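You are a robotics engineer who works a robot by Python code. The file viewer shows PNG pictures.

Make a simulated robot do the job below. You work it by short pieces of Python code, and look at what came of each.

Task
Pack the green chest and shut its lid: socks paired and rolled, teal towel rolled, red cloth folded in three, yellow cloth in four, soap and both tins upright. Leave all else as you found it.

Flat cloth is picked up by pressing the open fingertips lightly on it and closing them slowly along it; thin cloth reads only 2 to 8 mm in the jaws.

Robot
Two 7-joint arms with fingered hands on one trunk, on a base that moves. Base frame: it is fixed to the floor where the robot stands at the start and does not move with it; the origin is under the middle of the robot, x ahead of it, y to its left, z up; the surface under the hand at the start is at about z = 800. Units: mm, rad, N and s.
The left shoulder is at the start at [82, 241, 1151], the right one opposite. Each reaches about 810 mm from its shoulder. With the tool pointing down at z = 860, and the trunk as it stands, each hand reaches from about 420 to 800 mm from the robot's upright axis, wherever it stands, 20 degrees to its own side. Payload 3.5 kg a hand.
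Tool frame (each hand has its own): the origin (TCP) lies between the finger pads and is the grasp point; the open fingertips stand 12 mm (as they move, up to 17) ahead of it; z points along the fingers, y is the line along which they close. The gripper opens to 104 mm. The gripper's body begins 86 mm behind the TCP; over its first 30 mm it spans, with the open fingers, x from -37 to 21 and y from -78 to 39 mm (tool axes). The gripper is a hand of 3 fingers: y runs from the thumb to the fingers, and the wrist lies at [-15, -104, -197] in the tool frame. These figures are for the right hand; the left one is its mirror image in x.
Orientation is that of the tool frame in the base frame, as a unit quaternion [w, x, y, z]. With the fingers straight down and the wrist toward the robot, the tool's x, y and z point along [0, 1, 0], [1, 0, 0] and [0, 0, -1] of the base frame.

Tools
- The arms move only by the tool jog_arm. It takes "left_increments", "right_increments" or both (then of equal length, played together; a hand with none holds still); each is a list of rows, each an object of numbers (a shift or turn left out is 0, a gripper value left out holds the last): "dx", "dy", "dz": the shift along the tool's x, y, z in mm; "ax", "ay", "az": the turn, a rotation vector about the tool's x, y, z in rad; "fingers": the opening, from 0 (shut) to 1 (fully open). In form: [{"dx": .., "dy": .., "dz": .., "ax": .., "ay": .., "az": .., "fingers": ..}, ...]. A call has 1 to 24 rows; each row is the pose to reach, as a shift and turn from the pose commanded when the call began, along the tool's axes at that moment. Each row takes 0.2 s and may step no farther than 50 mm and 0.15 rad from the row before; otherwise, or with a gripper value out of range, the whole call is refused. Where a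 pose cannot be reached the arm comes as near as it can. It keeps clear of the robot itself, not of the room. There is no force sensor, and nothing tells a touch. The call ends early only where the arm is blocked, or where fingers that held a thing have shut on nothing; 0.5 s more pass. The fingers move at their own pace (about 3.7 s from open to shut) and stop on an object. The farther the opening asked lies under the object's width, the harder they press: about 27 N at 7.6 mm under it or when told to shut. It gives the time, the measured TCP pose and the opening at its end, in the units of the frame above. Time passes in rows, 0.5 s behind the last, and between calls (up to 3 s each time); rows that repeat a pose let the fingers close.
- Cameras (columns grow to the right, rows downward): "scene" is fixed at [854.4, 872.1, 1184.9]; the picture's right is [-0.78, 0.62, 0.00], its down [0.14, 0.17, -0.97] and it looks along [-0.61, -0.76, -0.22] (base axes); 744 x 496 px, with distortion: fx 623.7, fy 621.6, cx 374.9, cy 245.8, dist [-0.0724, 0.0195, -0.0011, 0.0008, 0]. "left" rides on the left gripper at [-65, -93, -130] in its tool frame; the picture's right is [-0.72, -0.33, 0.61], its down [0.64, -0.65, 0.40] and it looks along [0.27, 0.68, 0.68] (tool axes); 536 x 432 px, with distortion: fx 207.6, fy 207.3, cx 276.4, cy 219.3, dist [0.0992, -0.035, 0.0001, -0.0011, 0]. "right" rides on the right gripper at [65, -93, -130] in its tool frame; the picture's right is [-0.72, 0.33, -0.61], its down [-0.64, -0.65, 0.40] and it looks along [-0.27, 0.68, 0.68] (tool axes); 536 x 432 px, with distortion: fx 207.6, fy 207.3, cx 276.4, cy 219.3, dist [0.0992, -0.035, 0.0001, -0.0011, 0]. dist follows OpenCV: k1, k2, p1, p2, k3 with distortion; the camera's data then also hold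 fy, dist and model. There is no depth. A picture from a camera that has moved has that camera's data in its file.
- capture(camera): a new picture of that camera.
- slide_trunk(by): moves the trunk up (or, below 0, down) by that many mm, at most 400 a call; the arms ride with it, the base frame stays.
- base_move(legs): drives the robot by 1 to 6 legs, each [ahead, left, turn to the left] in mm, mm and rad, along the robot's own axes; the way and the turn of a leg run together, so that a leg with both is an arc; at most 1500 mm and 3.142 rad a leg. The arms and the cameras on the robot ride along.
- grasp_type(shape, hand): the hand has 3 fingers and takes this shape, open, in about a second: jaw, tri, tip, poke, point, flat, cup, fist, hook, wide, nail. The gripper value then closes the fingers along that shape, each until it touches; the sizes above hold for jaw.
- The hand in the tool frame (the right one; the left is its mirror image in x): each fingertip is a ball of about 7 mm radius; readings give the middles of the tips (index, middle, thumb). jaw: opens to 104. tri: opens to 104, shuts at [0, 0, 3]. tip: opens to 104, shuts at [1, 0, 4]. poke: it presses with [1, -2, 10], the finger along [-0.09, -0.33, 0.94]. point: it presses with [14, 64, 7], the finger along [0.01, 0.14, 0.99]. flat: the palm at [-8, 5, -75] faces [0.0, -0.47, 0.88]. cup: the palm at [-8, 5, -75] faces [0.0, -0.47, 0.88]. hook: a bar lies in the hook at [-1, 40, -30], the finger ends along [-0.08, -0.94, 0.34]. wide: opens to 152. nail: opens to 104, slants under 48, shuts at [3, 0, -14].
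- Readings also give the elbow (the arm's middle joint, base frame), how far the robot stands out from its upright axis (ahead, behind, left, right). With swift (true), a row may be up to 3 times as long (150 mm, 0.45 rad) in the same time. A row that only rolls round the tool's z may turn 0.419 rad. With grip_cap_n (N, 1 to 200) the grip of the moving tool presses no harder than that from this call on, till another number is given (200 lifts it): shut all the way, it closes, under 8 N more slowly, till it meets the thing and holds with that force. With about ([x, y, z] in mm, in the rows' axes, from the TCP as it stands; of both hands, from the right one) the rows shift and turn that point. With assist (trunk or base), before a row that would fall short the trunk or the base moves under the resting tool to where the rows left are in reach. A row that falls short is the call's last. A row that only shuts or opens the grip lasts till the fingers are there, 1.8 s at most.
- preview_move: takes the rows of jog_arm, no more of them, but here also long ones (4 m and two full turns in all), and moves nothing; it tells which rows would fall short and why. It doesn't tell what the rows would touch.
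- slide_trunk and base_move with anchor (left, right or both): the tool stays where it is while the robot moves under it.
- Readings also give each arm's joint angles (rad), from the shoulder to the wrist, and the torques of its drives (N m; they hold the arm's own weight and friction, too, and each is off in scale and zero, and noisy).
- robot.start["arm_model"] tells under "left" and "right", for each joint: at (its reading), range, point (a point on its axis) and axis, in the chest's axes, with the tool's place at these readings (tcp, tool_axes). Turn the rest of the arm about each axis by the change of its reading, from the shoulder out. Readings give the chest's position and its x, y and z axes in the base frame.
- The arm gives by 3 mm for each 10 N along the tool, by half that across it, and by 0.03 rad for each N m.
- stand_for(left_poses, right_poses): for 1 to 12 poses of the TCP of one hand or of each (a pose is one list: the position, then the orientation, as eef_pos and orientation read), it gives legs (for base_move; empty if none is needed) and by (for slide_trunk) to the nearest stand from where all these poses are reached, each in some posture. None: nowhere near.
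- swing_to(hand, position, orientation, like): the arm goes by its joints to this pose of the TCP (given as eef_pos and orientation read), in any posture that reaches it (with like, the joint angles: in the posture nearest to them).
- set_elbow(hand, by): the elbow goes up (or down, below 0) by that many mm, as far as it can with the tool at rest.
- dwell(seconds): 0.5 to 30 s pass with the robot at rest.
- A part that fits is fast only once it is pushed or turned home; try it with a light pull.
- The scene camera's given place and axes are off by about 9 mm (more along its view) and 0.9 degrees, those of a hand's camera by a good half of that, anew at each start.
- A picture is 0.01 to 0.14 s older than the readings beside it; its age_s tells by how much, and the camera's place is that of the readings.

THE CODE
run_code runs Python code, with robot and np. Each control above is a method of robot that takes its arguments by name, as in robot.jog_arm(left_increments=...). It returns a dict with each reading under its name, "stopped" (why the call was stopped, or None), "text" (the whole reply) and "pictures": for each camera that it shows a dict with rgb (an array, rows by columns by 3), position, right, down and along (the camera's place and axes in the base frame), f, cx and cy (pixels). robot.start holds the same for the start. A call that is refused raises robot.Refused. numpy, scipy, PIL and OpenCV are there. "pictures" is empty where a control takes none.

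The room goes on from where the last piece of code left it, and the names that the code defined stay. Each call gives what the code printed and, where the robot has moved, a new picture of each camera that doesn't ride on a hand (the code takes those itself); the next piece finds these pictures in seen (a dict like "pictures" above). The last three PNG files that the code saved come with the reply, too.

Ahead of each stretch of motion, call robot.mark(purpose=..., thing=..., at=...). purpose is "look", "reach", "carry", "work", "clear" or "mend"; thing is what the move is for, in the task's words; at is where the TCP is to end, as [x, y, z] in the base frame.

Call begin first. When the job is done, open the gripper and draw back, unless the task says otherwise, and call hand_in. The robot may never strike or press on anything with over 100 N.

Request:
begin()

```text
The code runs in /workdir/runs/start0.
clock: 0.0
left_eef_pos: [334.4, 458.3, 1118.4]
left_orientation: [0.001, 0.707, 0.707, -0.001]
left_grip_width: 103.7
left_shape: jaw
left_fingertips: [[-5.6, 58.1, 2.7], [10.8, 58.7, 3.6], [0.0, -58.7, 1.2]]
left_joint angles: [-0.728, 1.306, 1.707, 2.171, 1.658, -1.705, 0.342]
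left_joint torques: [1.66, 6.9, 4.7, -0.29, -0.11, 0.63, -0.01]
left_elbow: [39.0, 539.0, 1122.0]
right_eef_pos: [467.8, 66.4, 1146.9]
right_orientation: [0.001, 0.707, 0.707, -0.002]
right_grip_width: 103.7
right_shape: jaw
right_fingertips: [[6.6, 58.3, 2.7], [-11.3, 59.4, 3.6], [-0.2, -59.2, 2.2]]
right_joint angles: [2.244, 0.038, -1.457, 1.578, -1.716, 1.681, -1.621]
right_joint torques: [12.7, 2.18, 5.08, -2.63, -0.68, 0.12, 0.1]
right_elbow: [346.0, -224.0, 1299.0]
trunk travel left (down, up): [-248.0, 506.0]
robot x, y, heading: [-1.0, -0.5, 0.003]
stands out: [540.0, 240.0, 600.0, 300.0]
chest position: [62.2, 0.0, 1154.3]
chest axes: [[0.985, 0.0, -0.1726], [0.0, 1.0, 0.0], [0.1726, 0.0, 0.985]]
at 0 s; pictures: scene
```

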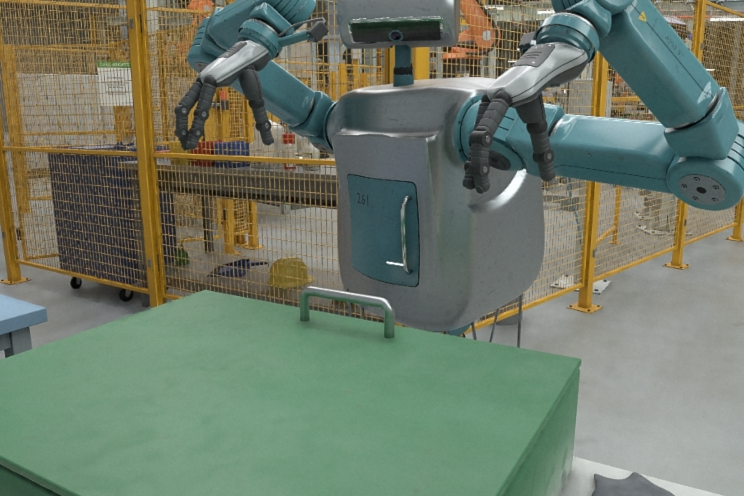

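```python
from PIL import Image
import json
print(robot.start.keys())
print({k:(v if k not in('pictures',) else None) for k,v in robot.start.items()})
def cap(c,name=None,scale=2):
    r=robot.capture(camera=c)
    p=r['pictures'][c]
    im=Image.fromarray(p['rgb'])
    im=im.resize((int(im.width*scale),int(im.height*scale)),Image.LANCZOS)
    im.save(name or f'{c}.png')
    return p
pl=cap('left');pr=cap('right');ps=cap('scene')
print({k:v for k,v in pl.items() if k!='rgb'})
print({k:v for k,v in pr.items() if k!='rgb'})
print({k:v for k,v in ps.items() if k!='rgb'})
```

```text
dict_keys(['stopped', 'text', 'clock', 'left_eef_pos', 'left_orientation', 'left_grip_width', 'left_shape', 'left_fingertips', 'left_joint angles', 'left_joint torques', 'left_elbow', 'right_eef_pos', 'right_orientation', 'right_grip_width', 'right_shape', 'right_fingertips', 'right_joint angles', 'right_joint torques', 'right_elbow', 'trunk travel left (down, up)', 'robot x, y, heading', 'stands out', 'chest position', 'chest axes', 'pictures', 'arm_model'])
{'stopped': None, 'text': 'clock: 0.0\nleft_eef_pos: [334.4, 458.3, 1118.4]\nleft_orientation: [0.001, 0.707, 0.707, -0.001]\nleft_grip_width: 103.7\nleft_shape: jaw\nleft_fingertips: [[-5.6, 58.1, 2.7], [10.8, 58.7, 3.6], [0.0, -58.7, 1.2]]\nleft_joint angles: [-0.728, 1.306, 1.707, 2.171, 1.658, -1.705, 0.342]\nleft_joint torques: [1.66, 6.9, 4.7, -0.29, -0.11, 0.63, -0.01]\nleft_elbow: [39.0, 539.0, 1122.0]\nright_eef_pos: [467.8, 66.4, 1146.9]\nright_orientation: [0.001, 0.707, 0.707, -0.002]\nright_grip_width: 103.7\nright_shape: jaw\nright_fingertips: [[6.6, 58.3, 2.7], [-11.3, 59.4, 3.6], [-0.2, -59.2, 2.2]]\nright_joint angles: [2.244, 0.038, -1.457, 1.578, -1.716, 1.681, -1.621]\nright_joint torques: [12.7, 2.18, 5.08, -2.63, -0.68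, 0.12, 0.1]\nright_elbow: [346.0, -224.0, 1299.0]\ntrunk travel left (down, up): [-248.0, 506.0]\nrobot x, y, heading: [-1.0, -0.5, 0.003]\nstands out: [540.0, 240.0, 600.0, 300.0]\nchest position: [62.2, 0.0, 1154.3]\nchest axes: [[0.985, 0.0, -0.1726], [0.0, 1.0, 0.0], [0.1726, 0.0, 0.985]]', 'clock': 0.0, 'left_eef_pos': [334.4, 458.3, 1118.4], 'left_orientation': [0.001, 0.707, 0.707, -0.001], 'left_grip_width': 103.7, 'left_shape': 'jaw', 'left_fingertips': [[-5.6, 58.1, 2.7], [10.8, 58.7, 3.6], [0.0, -58.7, 1.2]], 'left_joint angles': [-0.728, 1.306, 1.707, 2.171, 1.658, -1.705, 0.342], 'left_joint torques': [1.66, 6.9, 4.7, -0.29, -0.11, 0.63, -0.01], 'left_elbow': [39.0, 539.0, 1122.0], 'right_eef_pos': [467.8, 66.4, 1146.9], 'right_orientation': [0.001, 0.707, 0.707, -0.002], 'right_grip_width': 103.7, 'right_shape': 'jaw', 'right_fingertips': [[6.6, 58.3, 2.7], [-11.3, 59.4, 3.6], [-0.2, -59.2, 2.2]], 'right_joint angles': [2.244, 0.038, -1.457, 1.578, -1.716, 1.681, -1.621], 'right_joint torques': [12.7, 2.18, 5.08, -2.63, -0.68, 0.12, 0.1], 'right_elbow': [346.0, -224.0, 1299.0], 'trunk travel left (down, up)': [-248.0, 506.0], 'robot x, y, heading': [-1.0, -0.5, 0.003], 'stands out': [540.0, 240.0, 600.0, 300.0], 'chest position': [62.2, 0.0, 1154.3], 'chest axes': [[0.985, 0.0, -0.1726], [0.0, 1.0, 0.0], [0.1726, 0.0, 0.985]], 'pictures': None, 'arm_model': {'left': {'at': [-0.72798, 1.30603, 1.70728, 2.17206, 1.65754, -1.70571, 0.34261], 'range': [[-1.15192, 2.96706], [-0.40143, 2.56563], [-2.56563, 2.56563], [0.03491, 2.51327], [-2.86234, 2.86234], [-2.00713, 2.00713], [-3.00197, 3.00197]], 'point': [[20.0, 173.5, 0.0], [20.0, 240.5, 0.0], [4.2, 327.8, -17.7], [-17.2, 539.1, -35.8], [35.5, 536.5, 41.5], [137.6, 473.7, 188.0], [177.7, 473.6, 150.4]], 'axis':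 [[0.0, -1.0, 0.0], [0.7465, 0.0, -0.6654], [0.1742, -0.9651, 0.1954], [0.8269, 0.0356, -0.5612], [-0.5395, 0.3321, -0.7737], [-0.2299, -0.9421, -0.244], [-0.73, 0.0011, 0.6834]], 'slides': [False, False, False, False, False, False, False], 'tcp': [274.3, 458.3, 11.7], 'tool_axes': [[0.0004, 1.0, -0.0012], [0.9851, -0.0001, 0.1717], [0.1717, -0.0013, -0.9851]]}, 'right': {'at': [2.24414, 0.03875, -1.45735, 1.57725, -1.71514, 1.6804, -1.62141], 'range': [[-1.15192, 2.96706], [-0.40143, 2.56563], [-2.56563, 2.56563], [0.03491, 2.51327], [-2.86234, 2.86234], [-2.00713, 2.00713], [-3.00197, 3.00197]], 'point': [[20.0, -173.5, 0.0], [20.0, -240.5, 0.0], [90.7, -244.0, 56.4], [254.4, -223.7, 191.2], [272.8, -136.2, 218.8], [264.2, 51.8, 239.3], [304.3, 51.7, 201.7]], 'axis': [[0.0, -1.0, 0.0], [0.6236, 0.0, -0.7817], [0.7811, -0.0388, 0.6232], [-0.6231, -0.1131, 0.774], [-0.0455, 0.9931, 0.1085], [-0.6831, 0.0483, -0.7287], [0.7295, -0.0019, -0.684]], 'slides': [False, False, False, False, False, False, False], 'tcp': [400.8, 66.4, 62.8], 'tool_axes': [[-0.0002, 1.0, -0.003], [0.9853, 0.0007, 0.1709], [0.1709, -0.0029, -0.9853]]}}}
{'position': array([ 241.2,  393.4, 1248.5]), 'right': array([-0.3265, -0.7207, -0.6115]), 'down': array([-0.6535,  0.6395, -0.4049]), 'along': array([ 0.6828,  0.2675, -0.6798]), 'f': 207.6, 'cx': 276.4, 'cy': 219.3, 'fy': 207.3, 'dist': array([ 0.0992, -0.035 ,  0.0001, -0.0011,  0.    ]), 'model': 'radial', 'age_s': 0.028}
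{'position': array([ 374.5,  132.3, 1277.8]), 'right': array([ 0.3284, -0.7165,  0.6155]), 'down': array([-0.6527, -0.6432, -0.4005]), 'along': array([ 0.6828, -0.2703, -0.6787]), 'f': 207.6, 'cx': 276.4, 'cy': 219.3, 'fy': 207.3, 'dist': array([ 0.0992, -0.035 ,  0.0001, -0.0011,  0.    ]), 'model': 'radial', 'age_s': 0.046}
{'position': array([ 854.4,  872.1, 1184.9]), 'right': array([-0.7832,  0.6217,  0.    ]), 'down': array([ 0.1385,  0.1744, -0.9749]), 'along': array([-0.6061, -0.7636, -0.2227]), 'f': 623.7, 'cx': 374.9, 'cy': 245.8, 'fy': 621.6, 'dist': array([-0.0724,  0.0195, -0.0011,  0.0008,  0.    ]), 'model': 'radial', 'age_s': 0.032}
at 0 s; pictures: left.png, right.png, scene.png
```

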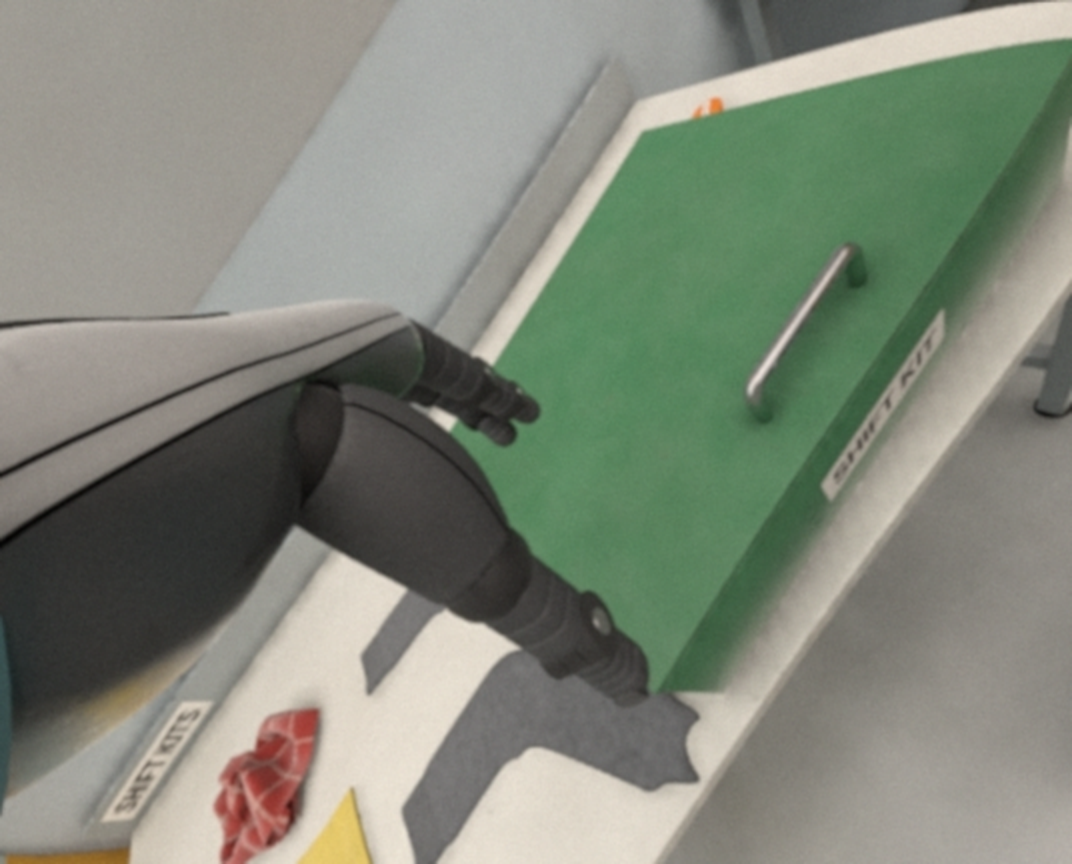

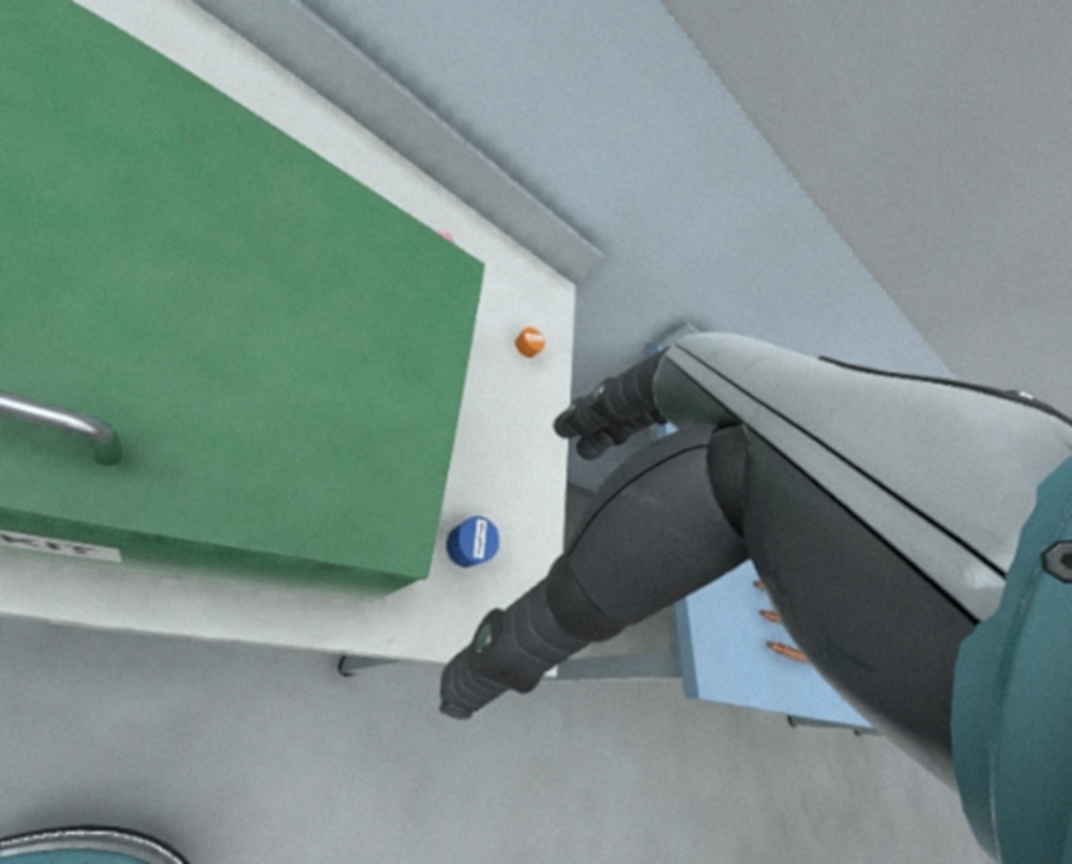

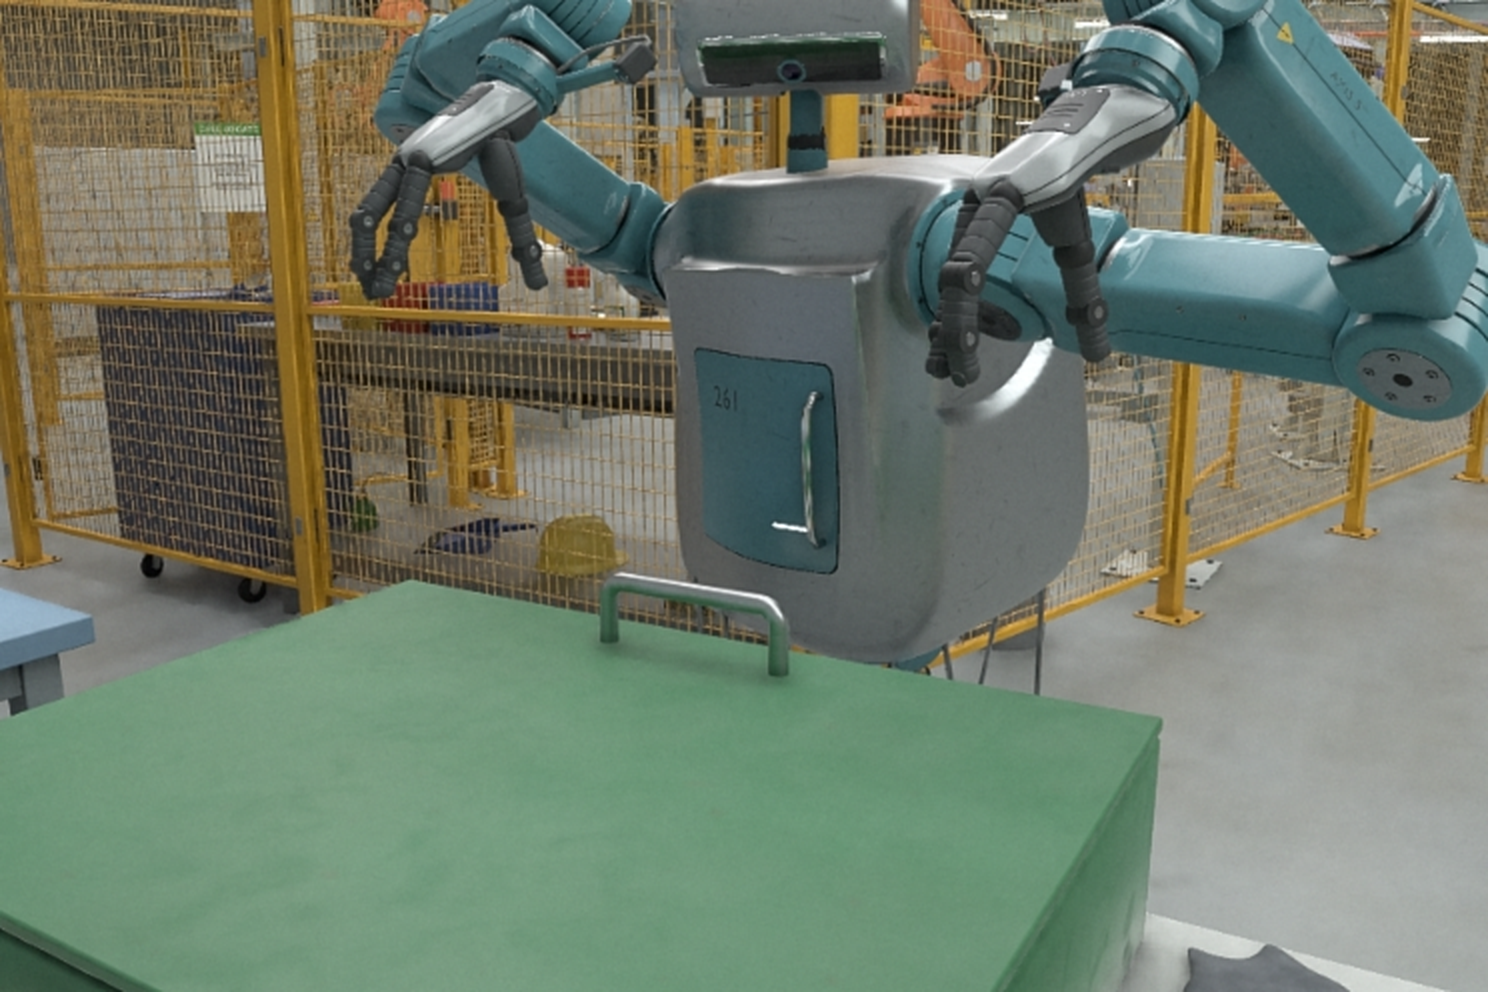

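```python
import cv2
from scipy.spatial.transform import Rotation as Rot
from PIL import ImageDraw
def Kd(p):
    return np.array([[p['f'],0,p['cx']],[0,p.get('fy',p['f']),p['cy']],[0,0,1]]),np.array(p['dist'])
def Rc(p): return np.array([p['right'],p['down'],p['along']])
def ray(p,u,v):
    K,d=Kd(p)
    x=cv2.undistortPointsIter(np.array([[[u,v]]],float),K,d,None,None,(cv2.TERM_CRITERIA_COUNT|cv2.TERM_CRITERIA_EPS,100,1e-9))[0,0]
    r=Rc(p).T@np.array([x[0],x[1],1.]);return r/np.linalg.norm(r)
def onz(p,u,v,z):
    r=ray(p,u,v);o=np.array(p['position']);return o+r*(z-o[2])/r[2]
def proj(p,P):
    P=np.asarray(P,float);c=(P-np.array(p['position']))@Rc(p).T
    z=np.maximum(c[...,2],1e-6)
    x=c[...,0]/z;y=c[...,1]/z;k1,k2,p1,p2,k3=p['dist'];r2=x*x+y*y
    f=1+k1*r2+k2*r2*r2+k3*r2**3
    xd=x*f+2*p1*x*y+p2*(r2+2*x*x);yd=y*f+p1*(r2+2*y*y)+2*p2*x*y
    u=p['f']*xd+p['cx'];v=p.get('fy',p['f'])*yd+p['cy']
    bad=(c[...,2]<=1)|(r2>3.2)
    return np.stack([np.where(bad,-1e4,u),np.where(bad,-1e4,v)],-1)
def tri(obs):
    A=np.zeros((3,3));b=np.zeros(3)
    for p,u,v in obs:
        r=ray(p,u,v);M=np.eye(3)-np.outer(r,r);A+=M;b+=M@np.array(p['position'])
    X=np.linalg.solve(A,b)
    return X,[np.round(proj(p,X)-[u,v],1) for p,u,v in obs]
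def ortho(p,xr,yr,z,s=1.0,name=None,grid=50,marks=None):
    # picture: up = +x, left = +y
    xs=np.arange(xr[1],xr[0],-1/s);ys=np.arange(yr[1],yr[0],-1/s)
    X,Y=np.meshgrid(xs,ys,indexing='ij')
    uv=proj(p,np.stack([X,Y,np.full_like(X,z)],-1)).astype(np.float32)
    im=cv2.remap(p['rgb'],uv[...,0],uv[...,1],cv2.INTER_CUBIC)
    if name:
        I=Image.fromarray(im).convert('RGBA');O=Image.new('RGBA',I.size,(0,0,0,0));d=ImageDraw.Draw(O)
        if grid:
            for x in range(int(np.ceil(xr[0]/grid))*grid,int(xr[1])+1,grid):
                r=(xr[1]-x)*s;d.line([(0,r),(I.width,r)],fill=(0,0,255,60));d.text((2,r),str(x),fill=(255,0,0,255))
            for y in range(int(np.ceil(yr[0]/grid))*grid,int(yr[1])+1,grid):
                c=(yr[1]-y)*s;d.line([(c,0),(c,I.height)],fill=(0,0,255,60));d.text((c+2,2),str(y),fill=(255,0,0,255))
        for m in (marks or []):
            c=(yr[1]-m[1])*s;r=(xr[1]-m[0])*s;d.ellipse([c-3,r-3,c+3,r+3],outline=(255,0,255,255))
        Image.alpha_composite(I,O).convert('RGB').save(name)
    return im
# handle feet & corners
print('foot R',tri([(pl,856/2,278/2),(pr,108/2,455/2),(ps,609/2,640/2)]))
print('foot L',tri([(pl,762/2,414/2),(ps,778/2,673/2)]))
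print('corner front right',tri([(pr,428/2,577/2),(ps,408/2,580/2)]))
print('corner front left',tri([(pl,655/2,691/2),(ps,1162/2,717/2)]))
print('corner back right',tri([(pl,642/2,131/2),(pr,484/2,264/2)]))
print('table back right',tri([(pl,638/2,100/2),(pr,575/2,284/2)]))
ortho(pl,(200,1200),(-500,1300),800,0.8,'a.png',100)
ortho(pr,(200,1200),(-900,900),800,0.8,'b.png',100)
```

```text
foot R (array([466.92822905, 242.54536519, 927.92217206]), [array([-0.5,  5.7]), array([ 6.7, -0.9]), array([-0.4, -4.3])])
foot L (array([426.49509603, 353.88015345, 926.24283133]), [array([-0.2,  2.3]), array([-2.8, -1.5])])
corner front right (array([509.19471728,  34.65154822, 919.26510916]), [array([ 0.1, -0. ]), array([0.1, 0. ])])
corner front left (array([309.01799009, 534.81995298, 925.9095959 ]), [array([ 0.6, -1.4]), array([ 1.9, -0.2])])
corner back right (array([872.01288336, 195.33592569, 942.44310813]), [array([1.1, 0.6]), array([ 0.5, -1.3])])
table back right (array([1230.38557706,   67.2024146 ,  823.70641569]), [array([-0.1, -0. ]), array([0., 0.])])
at 0 s; pictures: a.png, b.png
```

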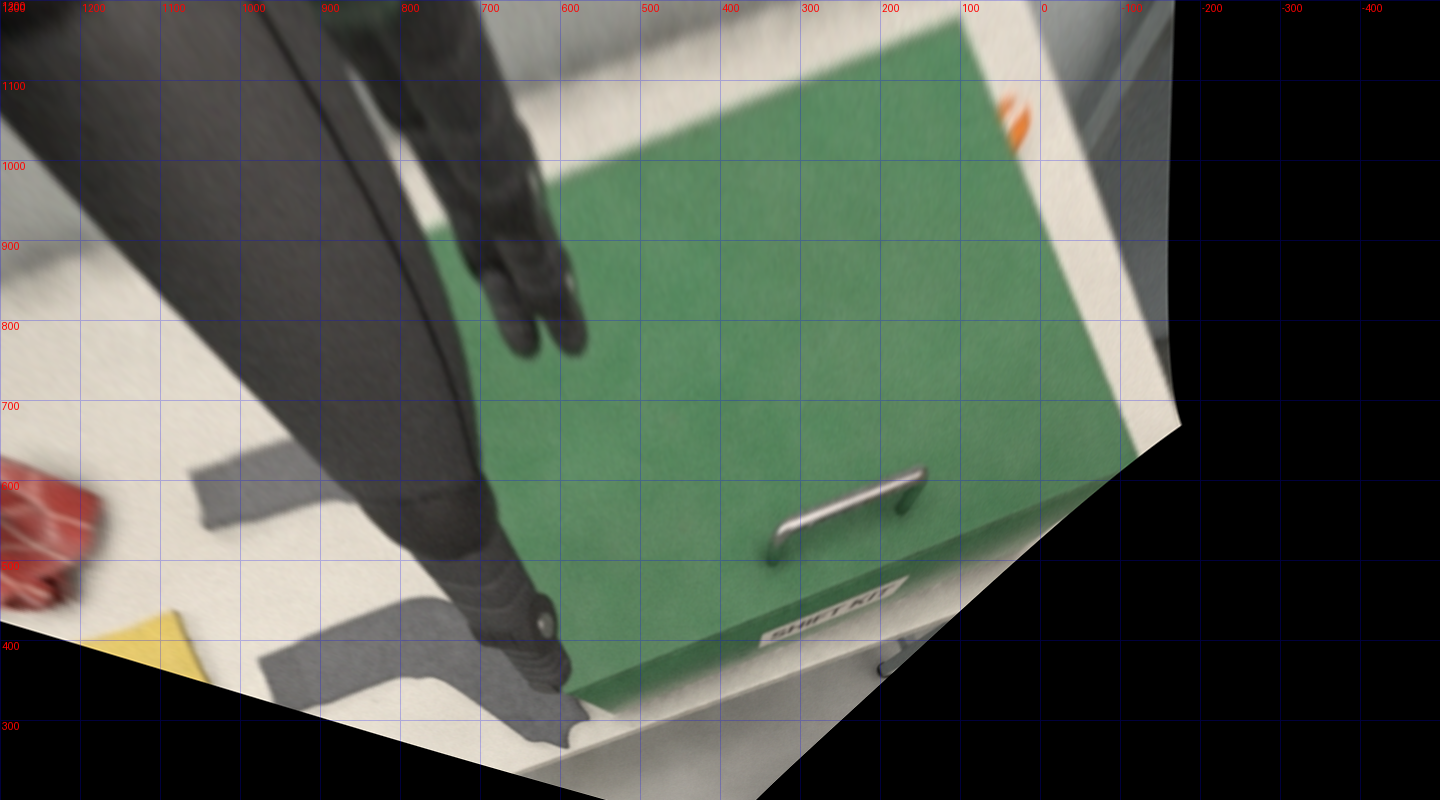

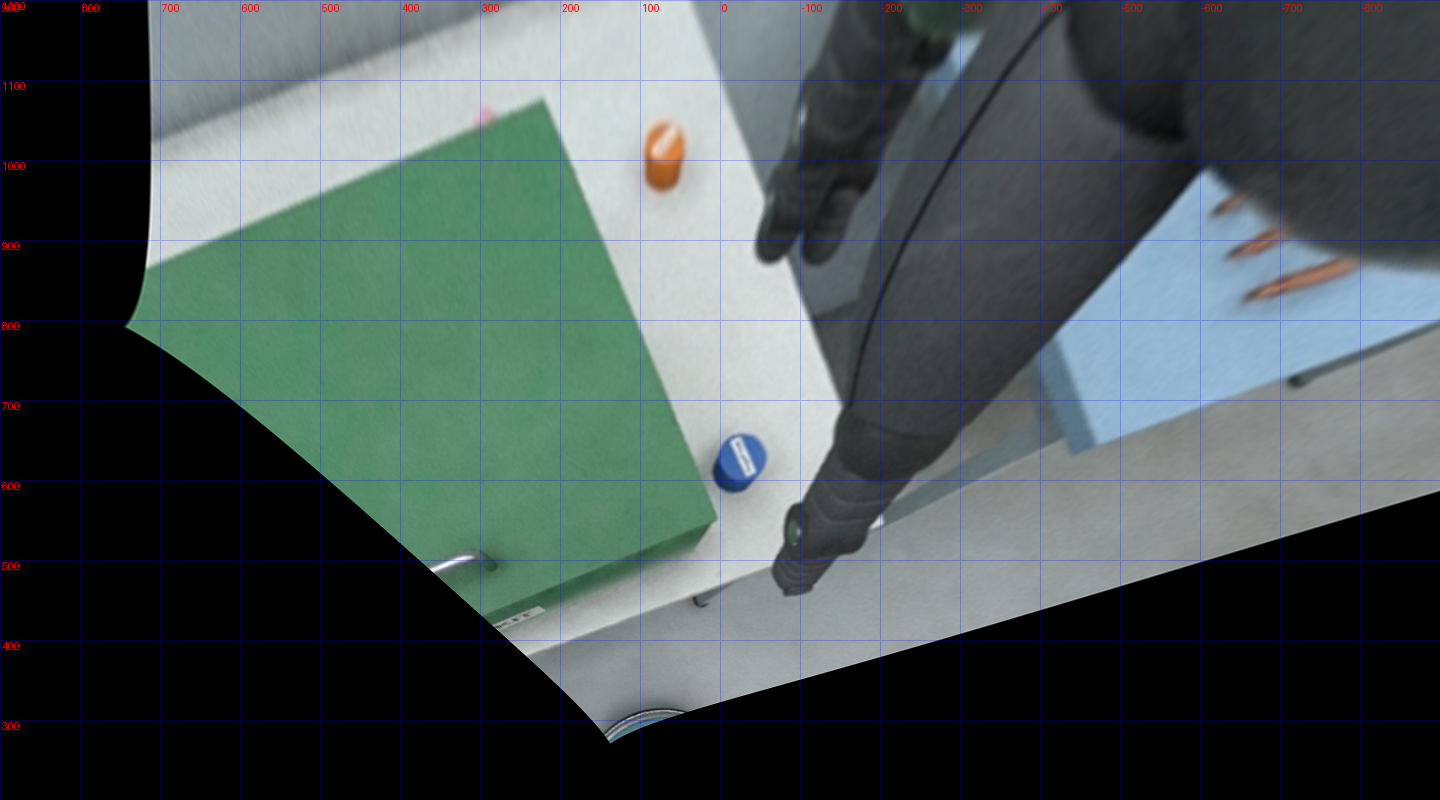

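```python
TH=np.radians(19.8)
RT=Rot.from_euler('z',TH).as_matrix()   # table -> base
def B(p): return RT@np.asarray(p,float)
def T(p): return RT.T@np.asarray(p,float)
def q2R(q): return Rot.from_quat([q[1],q[2],q[3],q[0]]).as_matrix()
def R2q(R):
    q=Rot.from_matrix(R).as_quat();return [float(q[3]),float(q[0]),float(q[1]),float(q[2])]
DOWN=np.array([[0,1,0],[1,0,0],[0,0,-1.]]).T
def ori(yaw=0,pitch=0,roll=0):
    # table frame. yaw: heading of the tool's y (deg); pitch>0: fingers point forward along that heading; roll>0 fingers point to the left of it
    return Rot.from_euler('z',yaw,degrees=True).as_matrix()@Rot.from_euler('y',-pitch,degrees=True).as_matrix()@Rot.from_euler('x',roll,degrees=True).as_matrix()@DOWN
def toT(p):
    q=dict(p)
    for k in('position','right','down','along'): q[k]=T(p[k])
    return q
def pose7(p,R): return [float(x) for x in B(p)]+R2q(RT@R)
for nm,P in dict(hR=[467,242.5,928],hL=[426.5,354,926],cFR=[509,35,920],cFL=[309,535,926],cBR=[872,195,930],soap=[1040,290,800],orange=[985,70,800],blue=[605,-18,800]).items(): print(nm,T(P).round())
for pit in (0,20,35):
    print(pit,robot.stand_for(right_poses=[pose7([1060,-80,830],ori(0,pit))]))
print(robot.stand_for(right_poses=[pose7([950,-270,830],ori(0,20))]))
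im=Image.fromarray(pr['rgb']).crop((190,90,300,200)).resize((880,880),Image.BICUBIC);im.save('a.png')
im=Image.fromarray(pr['rgb']).crop((200,230,280,310)).resize((880,880),Image.BICUBIC);im.save('b.png')
```

```text
hR [522.  70. 928.]
hL [521. 189. 926.]
cFR [ 491. -139.  920.]
cFL [472. 399. 926.]
cBR [ 887. -112.  930.]
soap [1077.  -79.  800.]
orange [ 950. -268.  800.]
blue [ 563. -222.  800.]
0 {'stopped': None, 'text': 'legs: [[225.0, 75.0, 0.0], [0.0, 0.0, 1.047]]\nby: -100.0', 'legs': [[225.0, 75.0, 0.0], [0.0, 0.0, 1.047]], 'by': -100.0, 'pictures': {}}
20 {'stopped': None, 'text': 'legs: [[150.0, 75.0, 0.0], [0.0, 0.0, 1.047]]\nby: -200.0', 'legs': [[150.0, 75.0, 0.0], [0.0, 0.0, 1.047]], 'by': -200.0, 'pictures': {}}
35 {'stopped': None, 'text': 'legs: [[150.0, 75.0, 0.0], [0.0, 0.0, 1.047]]\nby: -100.0', 'legs': [[150.0, 75.0, 0.0], [0.0, 0.0, 1.047]], 'by': -100.0, 'pictures': {}}
{'stopped': None, 'text': 'legs: [[225.0, 75.0, 0.0], [0.0, 0.0, 0.524]]\nby: 0.0', 'legs': [[225.0, 75.0, 0.0], [0.0, 0.0, 0.524]], 'by': 0.0, 'pictures': {}}
at 0 s; pictures: scene, a.png, b.png
```

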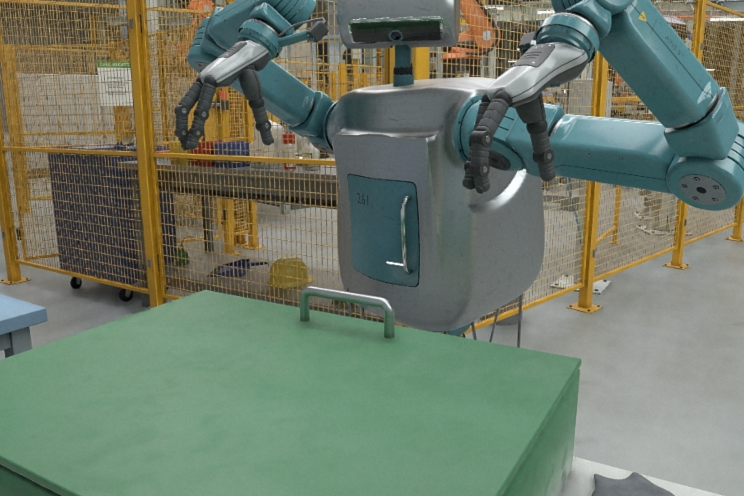

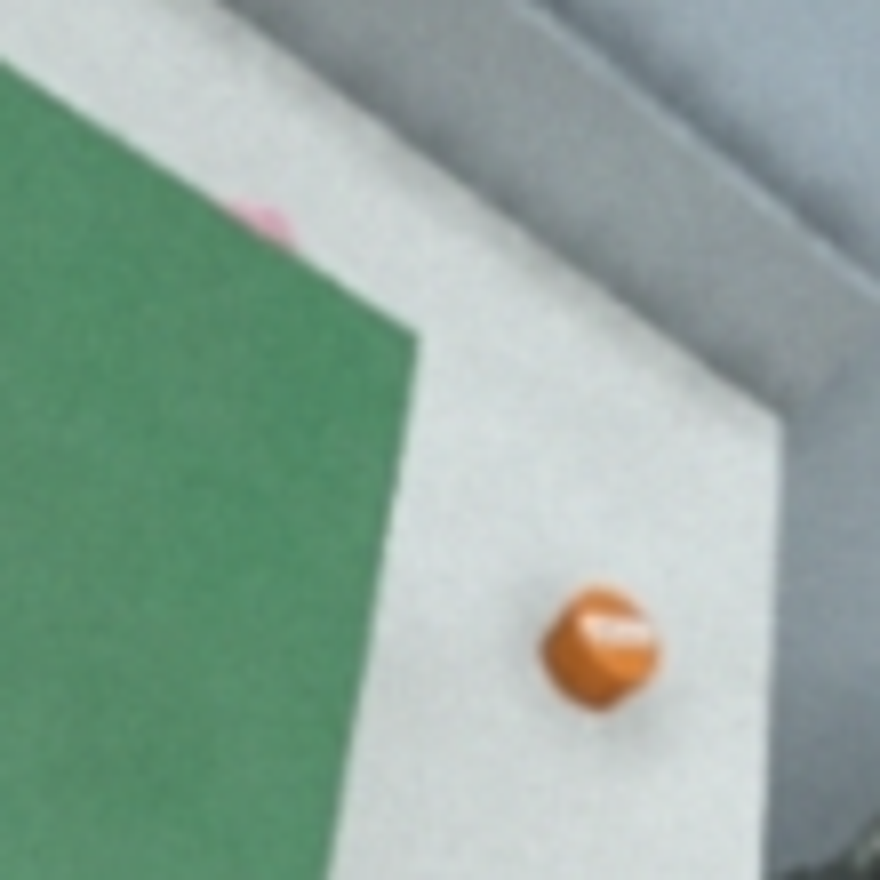

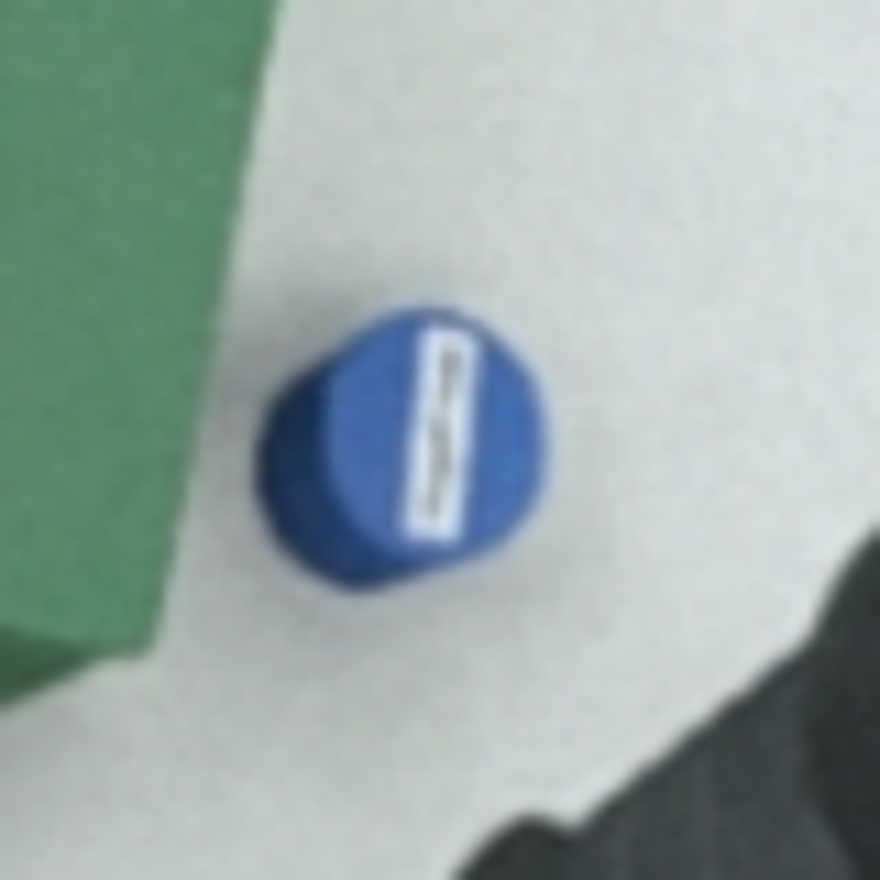

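```python
from scipy.spatial.transform import Slerp
S={'r':robot.start}
CMD={}
def meas(h,r=None):
    r=r or S['r']; return T(r[h+'_eef_pos']),RT.T@q2R(r[h+'_orientation'])
def sync(hs=('left','right')):
    for h in hs: CMD[h]=meas(h)
sync()
def ypr(R):
    M=R@DOWN.T; a=Rot.from_matrix(M).as_euler('ZYX',degrees=True); return np.round([a[0],-a[1],a[2]],1)
def base_T():
    x,y,h=S['r']['robot x, y, heading'];p=T([x,y,0]);return np.array([p[0],p[1],np.degrees(h-TH)])
def status():
    r=S['r']
    print('t',r['clock'],'stopped',r['stopped'],'base',base_T().round(1),'chest',T(r['chest position']).round(),'trunk',r['trunk travel left (down, up)'])
    for h in('left','right'):
        p,R=meas(h);print(' ',h,p.round(1),ypr(R),'w',r[h+'_grip_width'],'err',(p-CMD[h][0]).round(1),'elb',T(r[h+'_elbow']).round(),'q',np.round(r[h+'_joint angles'],2))
def upd(r):
    if 'left_eef_pos' in r: S['r']=r
    return r
def interp(h,wps,step,astep):
    # wps: list of dict(p,R,f,n)
    p0,R0=CMD[h];out=[]
    for w in wps:
        p1=np.array(w.get('p',p0),float);R1=w.get('R',R0)
        ang=Rot.from_matrix(R0.T@R1).magnitude()
        n=w.get('n') or max(1,int(np.ceil(np.linalg.norm(p1-p0)/w.get('step',step)-1e-6)),int(np.ceil(ang/astep-1e-6)))
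        sl=Slerp([0,1],Rot.from_matrix([R0,R1]))
        for i in range(1,n+1):
            out.append((p0+(p1-p0)*i/n,sl(i/n).as_matrix(),w.get('f')))
        p0,R0=p1,R1
    return out
def incs(h,rows):
    p0,R0=CMD[h];o=[]
    for p,R,f in rows:
        d=R0.T@(p-p0);a=Rot.from_matrix(R0.T@R).as_rotvec()
        e=dict(dx=float(d[0]),dy=float(d[1]),dz=float(d[2]),ax=float(a[0]),ay=float(a[1]),az=float(a[2]))
        if f is not None:e['fingers']=float(f)
        o.append(e)
    return o
def W(p=None,R=None,f=None,n=None,step=None):
    d={}
    if p is not None:d['p']=p
    if R is not None:d['R']=R
    if f is not None:d['f']=f
    if n:d['n']=n
    if step:d['step']=step
    return d
def play(rows,quiet=False,**kw):
    N=max(len(v) for v in rows.values())
    for h in rows: rows[h]=rows[h]+[rows[h][-1]]*(N-len(rows[h]))
    nch=int(np.ceil(N/24));sz=int(np.ceil(N/nch))
    for i in range(0,N,sz):
        a={h+'_increments':incs(h,rows[h][i:i+sz]) for h in rows}
        r=upd(robot.jog_arm(**a,**kw))
        if r['stopped']:
            print('STOPPED',r['stopped']);sync(list(rows));status();return False
        for h in rows: CMD[h]=rows[h][i:i+sz][-1][:2]
        t=r['text'].split('\n')
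        for l in t:
            if not l.split(':')[0] in r: print('note:',l)
    if not quiet: status()
    return True
def move(left=None,right=None,step=45,astep=0.14,quiet=False,**kw):
    rows={}
    if left:rows['left']=interp('left',left,step,astep)
    if right:rows['right']=interp('right',right,step,astep)
    return play(rows,quiet,**kw)
def preview(left=None,right=None,step=1e4,astep=10):
    a={}
    rows={}
    if left:rows['left']=interp('left',left,step,astep)
    if right:rows['right']=interp('right',right,step,astep)
    N=max(len(v) for v in rows.values())
    for h in rows: a[h+'_increments']=incs(h,rows[h]+[rows[h][-1]]*(N-len(rows[h])))
    r=robot.preview_move(**a);print(r['text']);return r
def mark(purpose,thing,p): robot.mark(purpose=purpose,thing=thing,at=[float(x) for x in B(p)])
def drive(u,v,hd,**kw):
    # one leg (arc) to table-frame stand
    b=base_T();a=np.radians(b[2]);dth=np.radians(hd-b[2])
    d=Rot.from_euler('z',-a).as_matrix()[:2,:2]@np.array([u-b[0],v-b[1]])
    if abs(dth)>1e-4:
        V=np.array([[np.sin(dth),-(1-np.cos(dth))],[1-np.cos(dth),np.sin(dth)]])/dth
        d=np.linalg.solve(V,d)
    r=upd(robot.base_move(legs=[[float(d[0]),float(d[1]),float(dth)]],**kw));sync();status();return r
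def trunk(by,**kw):
    r=upd(robot.slide_trunk(by=by,**kw));sync();status();return r
def shot(c,name=None,scale=2):
    r=robot.capture(camera=c);p=toT(r['pictures'][c])
    if name:
        im=Image.fromarray(p['rgb']);im.resize((int(im.width*scale),int(im.height*scale)),Image.LANCZOS).save(name)
    return p
PL0,PR0,PS0=toT(pl),toT(pr),toT(ps)
status()
mark('reach','soap',[620,-40,1147])
drive(150,-20,0)
PL1=shot('left','a.png');PR1=shot('right','b.png')
print(S['r']['stands out'])
```

```text
t 0.0 stopped None base [ -1.1  -0.1 -19.6] chest [  59.  -21. 1154.] trunk [-248.0, 506.0]
  left [ 469.9  317.9 1118.4] [-19.8  -0.   -0.2] w 103.7 err [0. 0. 0.] elb [ 219.  494. 1122.] q [-0.73  1.31  1.71  2.17  1.66 -1.7   0.34]
  right [ 462.6  -96.  1146.9] [-19.8  -0.1  -0.2] w 103.7 err [0. 0. 0.] elb [ 250. -328. 1299.] q [ 2.24  0.04 -1.46  1.58 -1.72  1.68 -1.62]
t 1.8 stopped None base [152.  -20.7  -0.2] chest [ 216.  -20. 1154.] trunk [-248.0, 506.0]
  left [ 488.8  437.8 1118.2] [-0.1 -0.1 -0.1] w 103.7 err [0. 0. 0.] elb [ 193.  519. 1122.] q [-0.73  1.31  1.71  2.17  1.66 -1.7   0.34]
  right [ 621.6   45.7 1146.7] [-0.  -0.1 -0.2] w 103.7 err [0. 0. 0.] elb [ 499. -244. 1299.] q [ 2.24  0.04 -1.46  1.58 -1.72  1.68 -1.62]
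[540.0, 240.0, 600.0, 300.0]
at 2 s; pictures: scene, a.png, b.png
```

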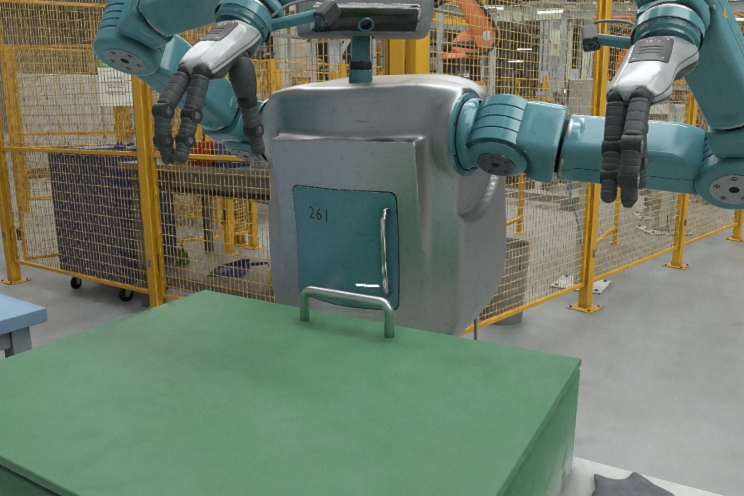

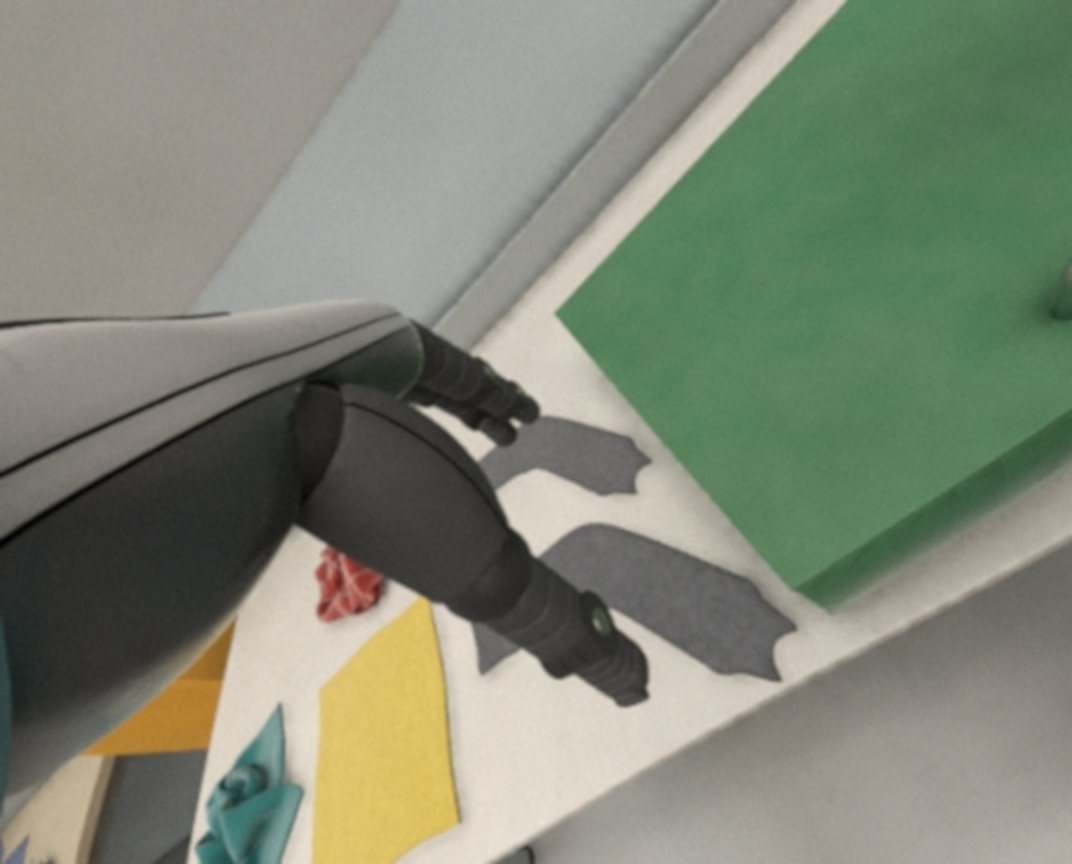

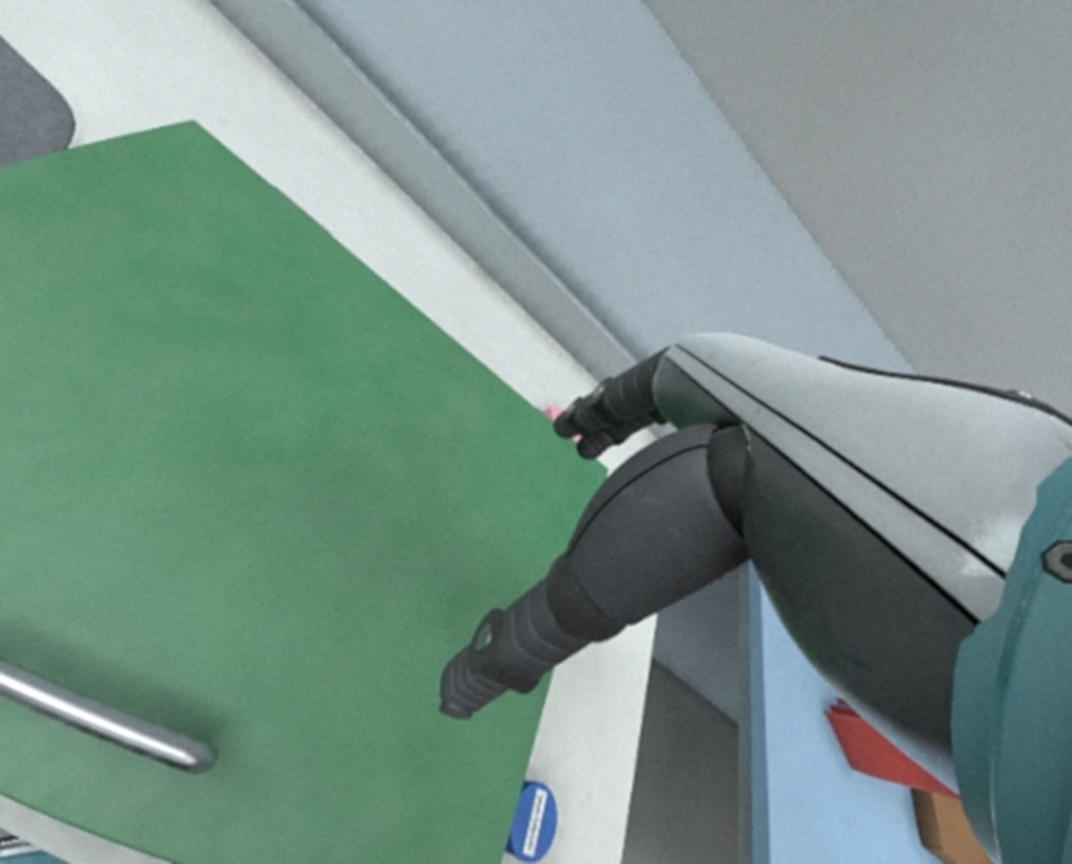

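```python
ortho(PL1,(350,1250),(200,1900),800,0.85,'a.png',100)
ortho(PL0,(350,1250),(200,1900),800,0.85,'b.png',100)
h=lambda p,u,v:(p,u/2,v/2)
print('BL',tri([h(PL1,555,314),h(PR1,193,120)]))
print('BR',tri([h(PL0,642,131),h(PR0,484,264),h(PR1,607,468)]))
print('FL',tri([h(PL0,655,691),h(PL1,795,588),h(PS0,1162,717)]))
print('FLbottom',tri([h(PL0,723,692),h(PL1,830,613)]))
print('sock toe',tri([h(PL0,697,779),h(PL1,780,680)]))
print('sock toe2',tri([h(PL0,699,717),h(PL1,796,627)]))
print('yel',tri([h(PL0,352,788),h(PL1,429,598)]))
print('footL',tri([h(PL0,762,414),h(PS0,778,673),h(PL1,1066,310)]))
print('footR',tri([h(PL0,856,278),h(PR0,108,455),h(PS0,609,640)]))
print('pink',tri([h(PR0,446,235),h(PR1,556,411)]))
```

```text
BL (array([873.05047321, 410.84379836, 936.82326995]), [array([1.3, 0.6]), array([ 0.3, -2.5])])
BR (array([ 890.90021793, -111.53901457,  940.44178472]), [array([0.3, 1.5]), array([ 0.3, -1.8]), array([0.6, 1.3])])
FL (array([471.0502268 , 397.57522102, 925.79318577]), [array([ 1.4, -1.4]), array([-1.5,  0.1]), array([ 1.2, -0.6])])
FLbottom (array([470.42376098, 396.44686685, 799.75843995]), [array([-0.5, -0.8]), array([0.4, 0.8])])
sock toe (array([447.01879165, 459.54524252, 816.49317717]), [array([-0.1, -0.2]), array([0.1, 0.2])])
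sock toe2 (array([471.37988501, 424.18554281, 812.87034159]), [array([-0.4, -0.8]), array([0.3, 0.8])])
yel (array([742.1993786 , 831.41401255, 828.80952284]), [array([0.1, 2.6]), array([ 0.2, -1.9])])
footL (array([519.97767147, 186.59571591, 927.07575861]), [array([1.1, 1.3]), array([-3.7, -2.8]), array([-3.9,  2.6])])
footR (array([521.48310376,  70.03997249, 927.92217206]), [array([-0.5,  5.7]), array([ 6.7, -0.9]), array([-0.4, -4.3])])
pink (array([1085.07178556,  -73.08474109,  794.02125272]), [array([-3.2,  1. ]), array([ 3.2, -0.3])])
at 2 s; pictures: a.png, b.png
```

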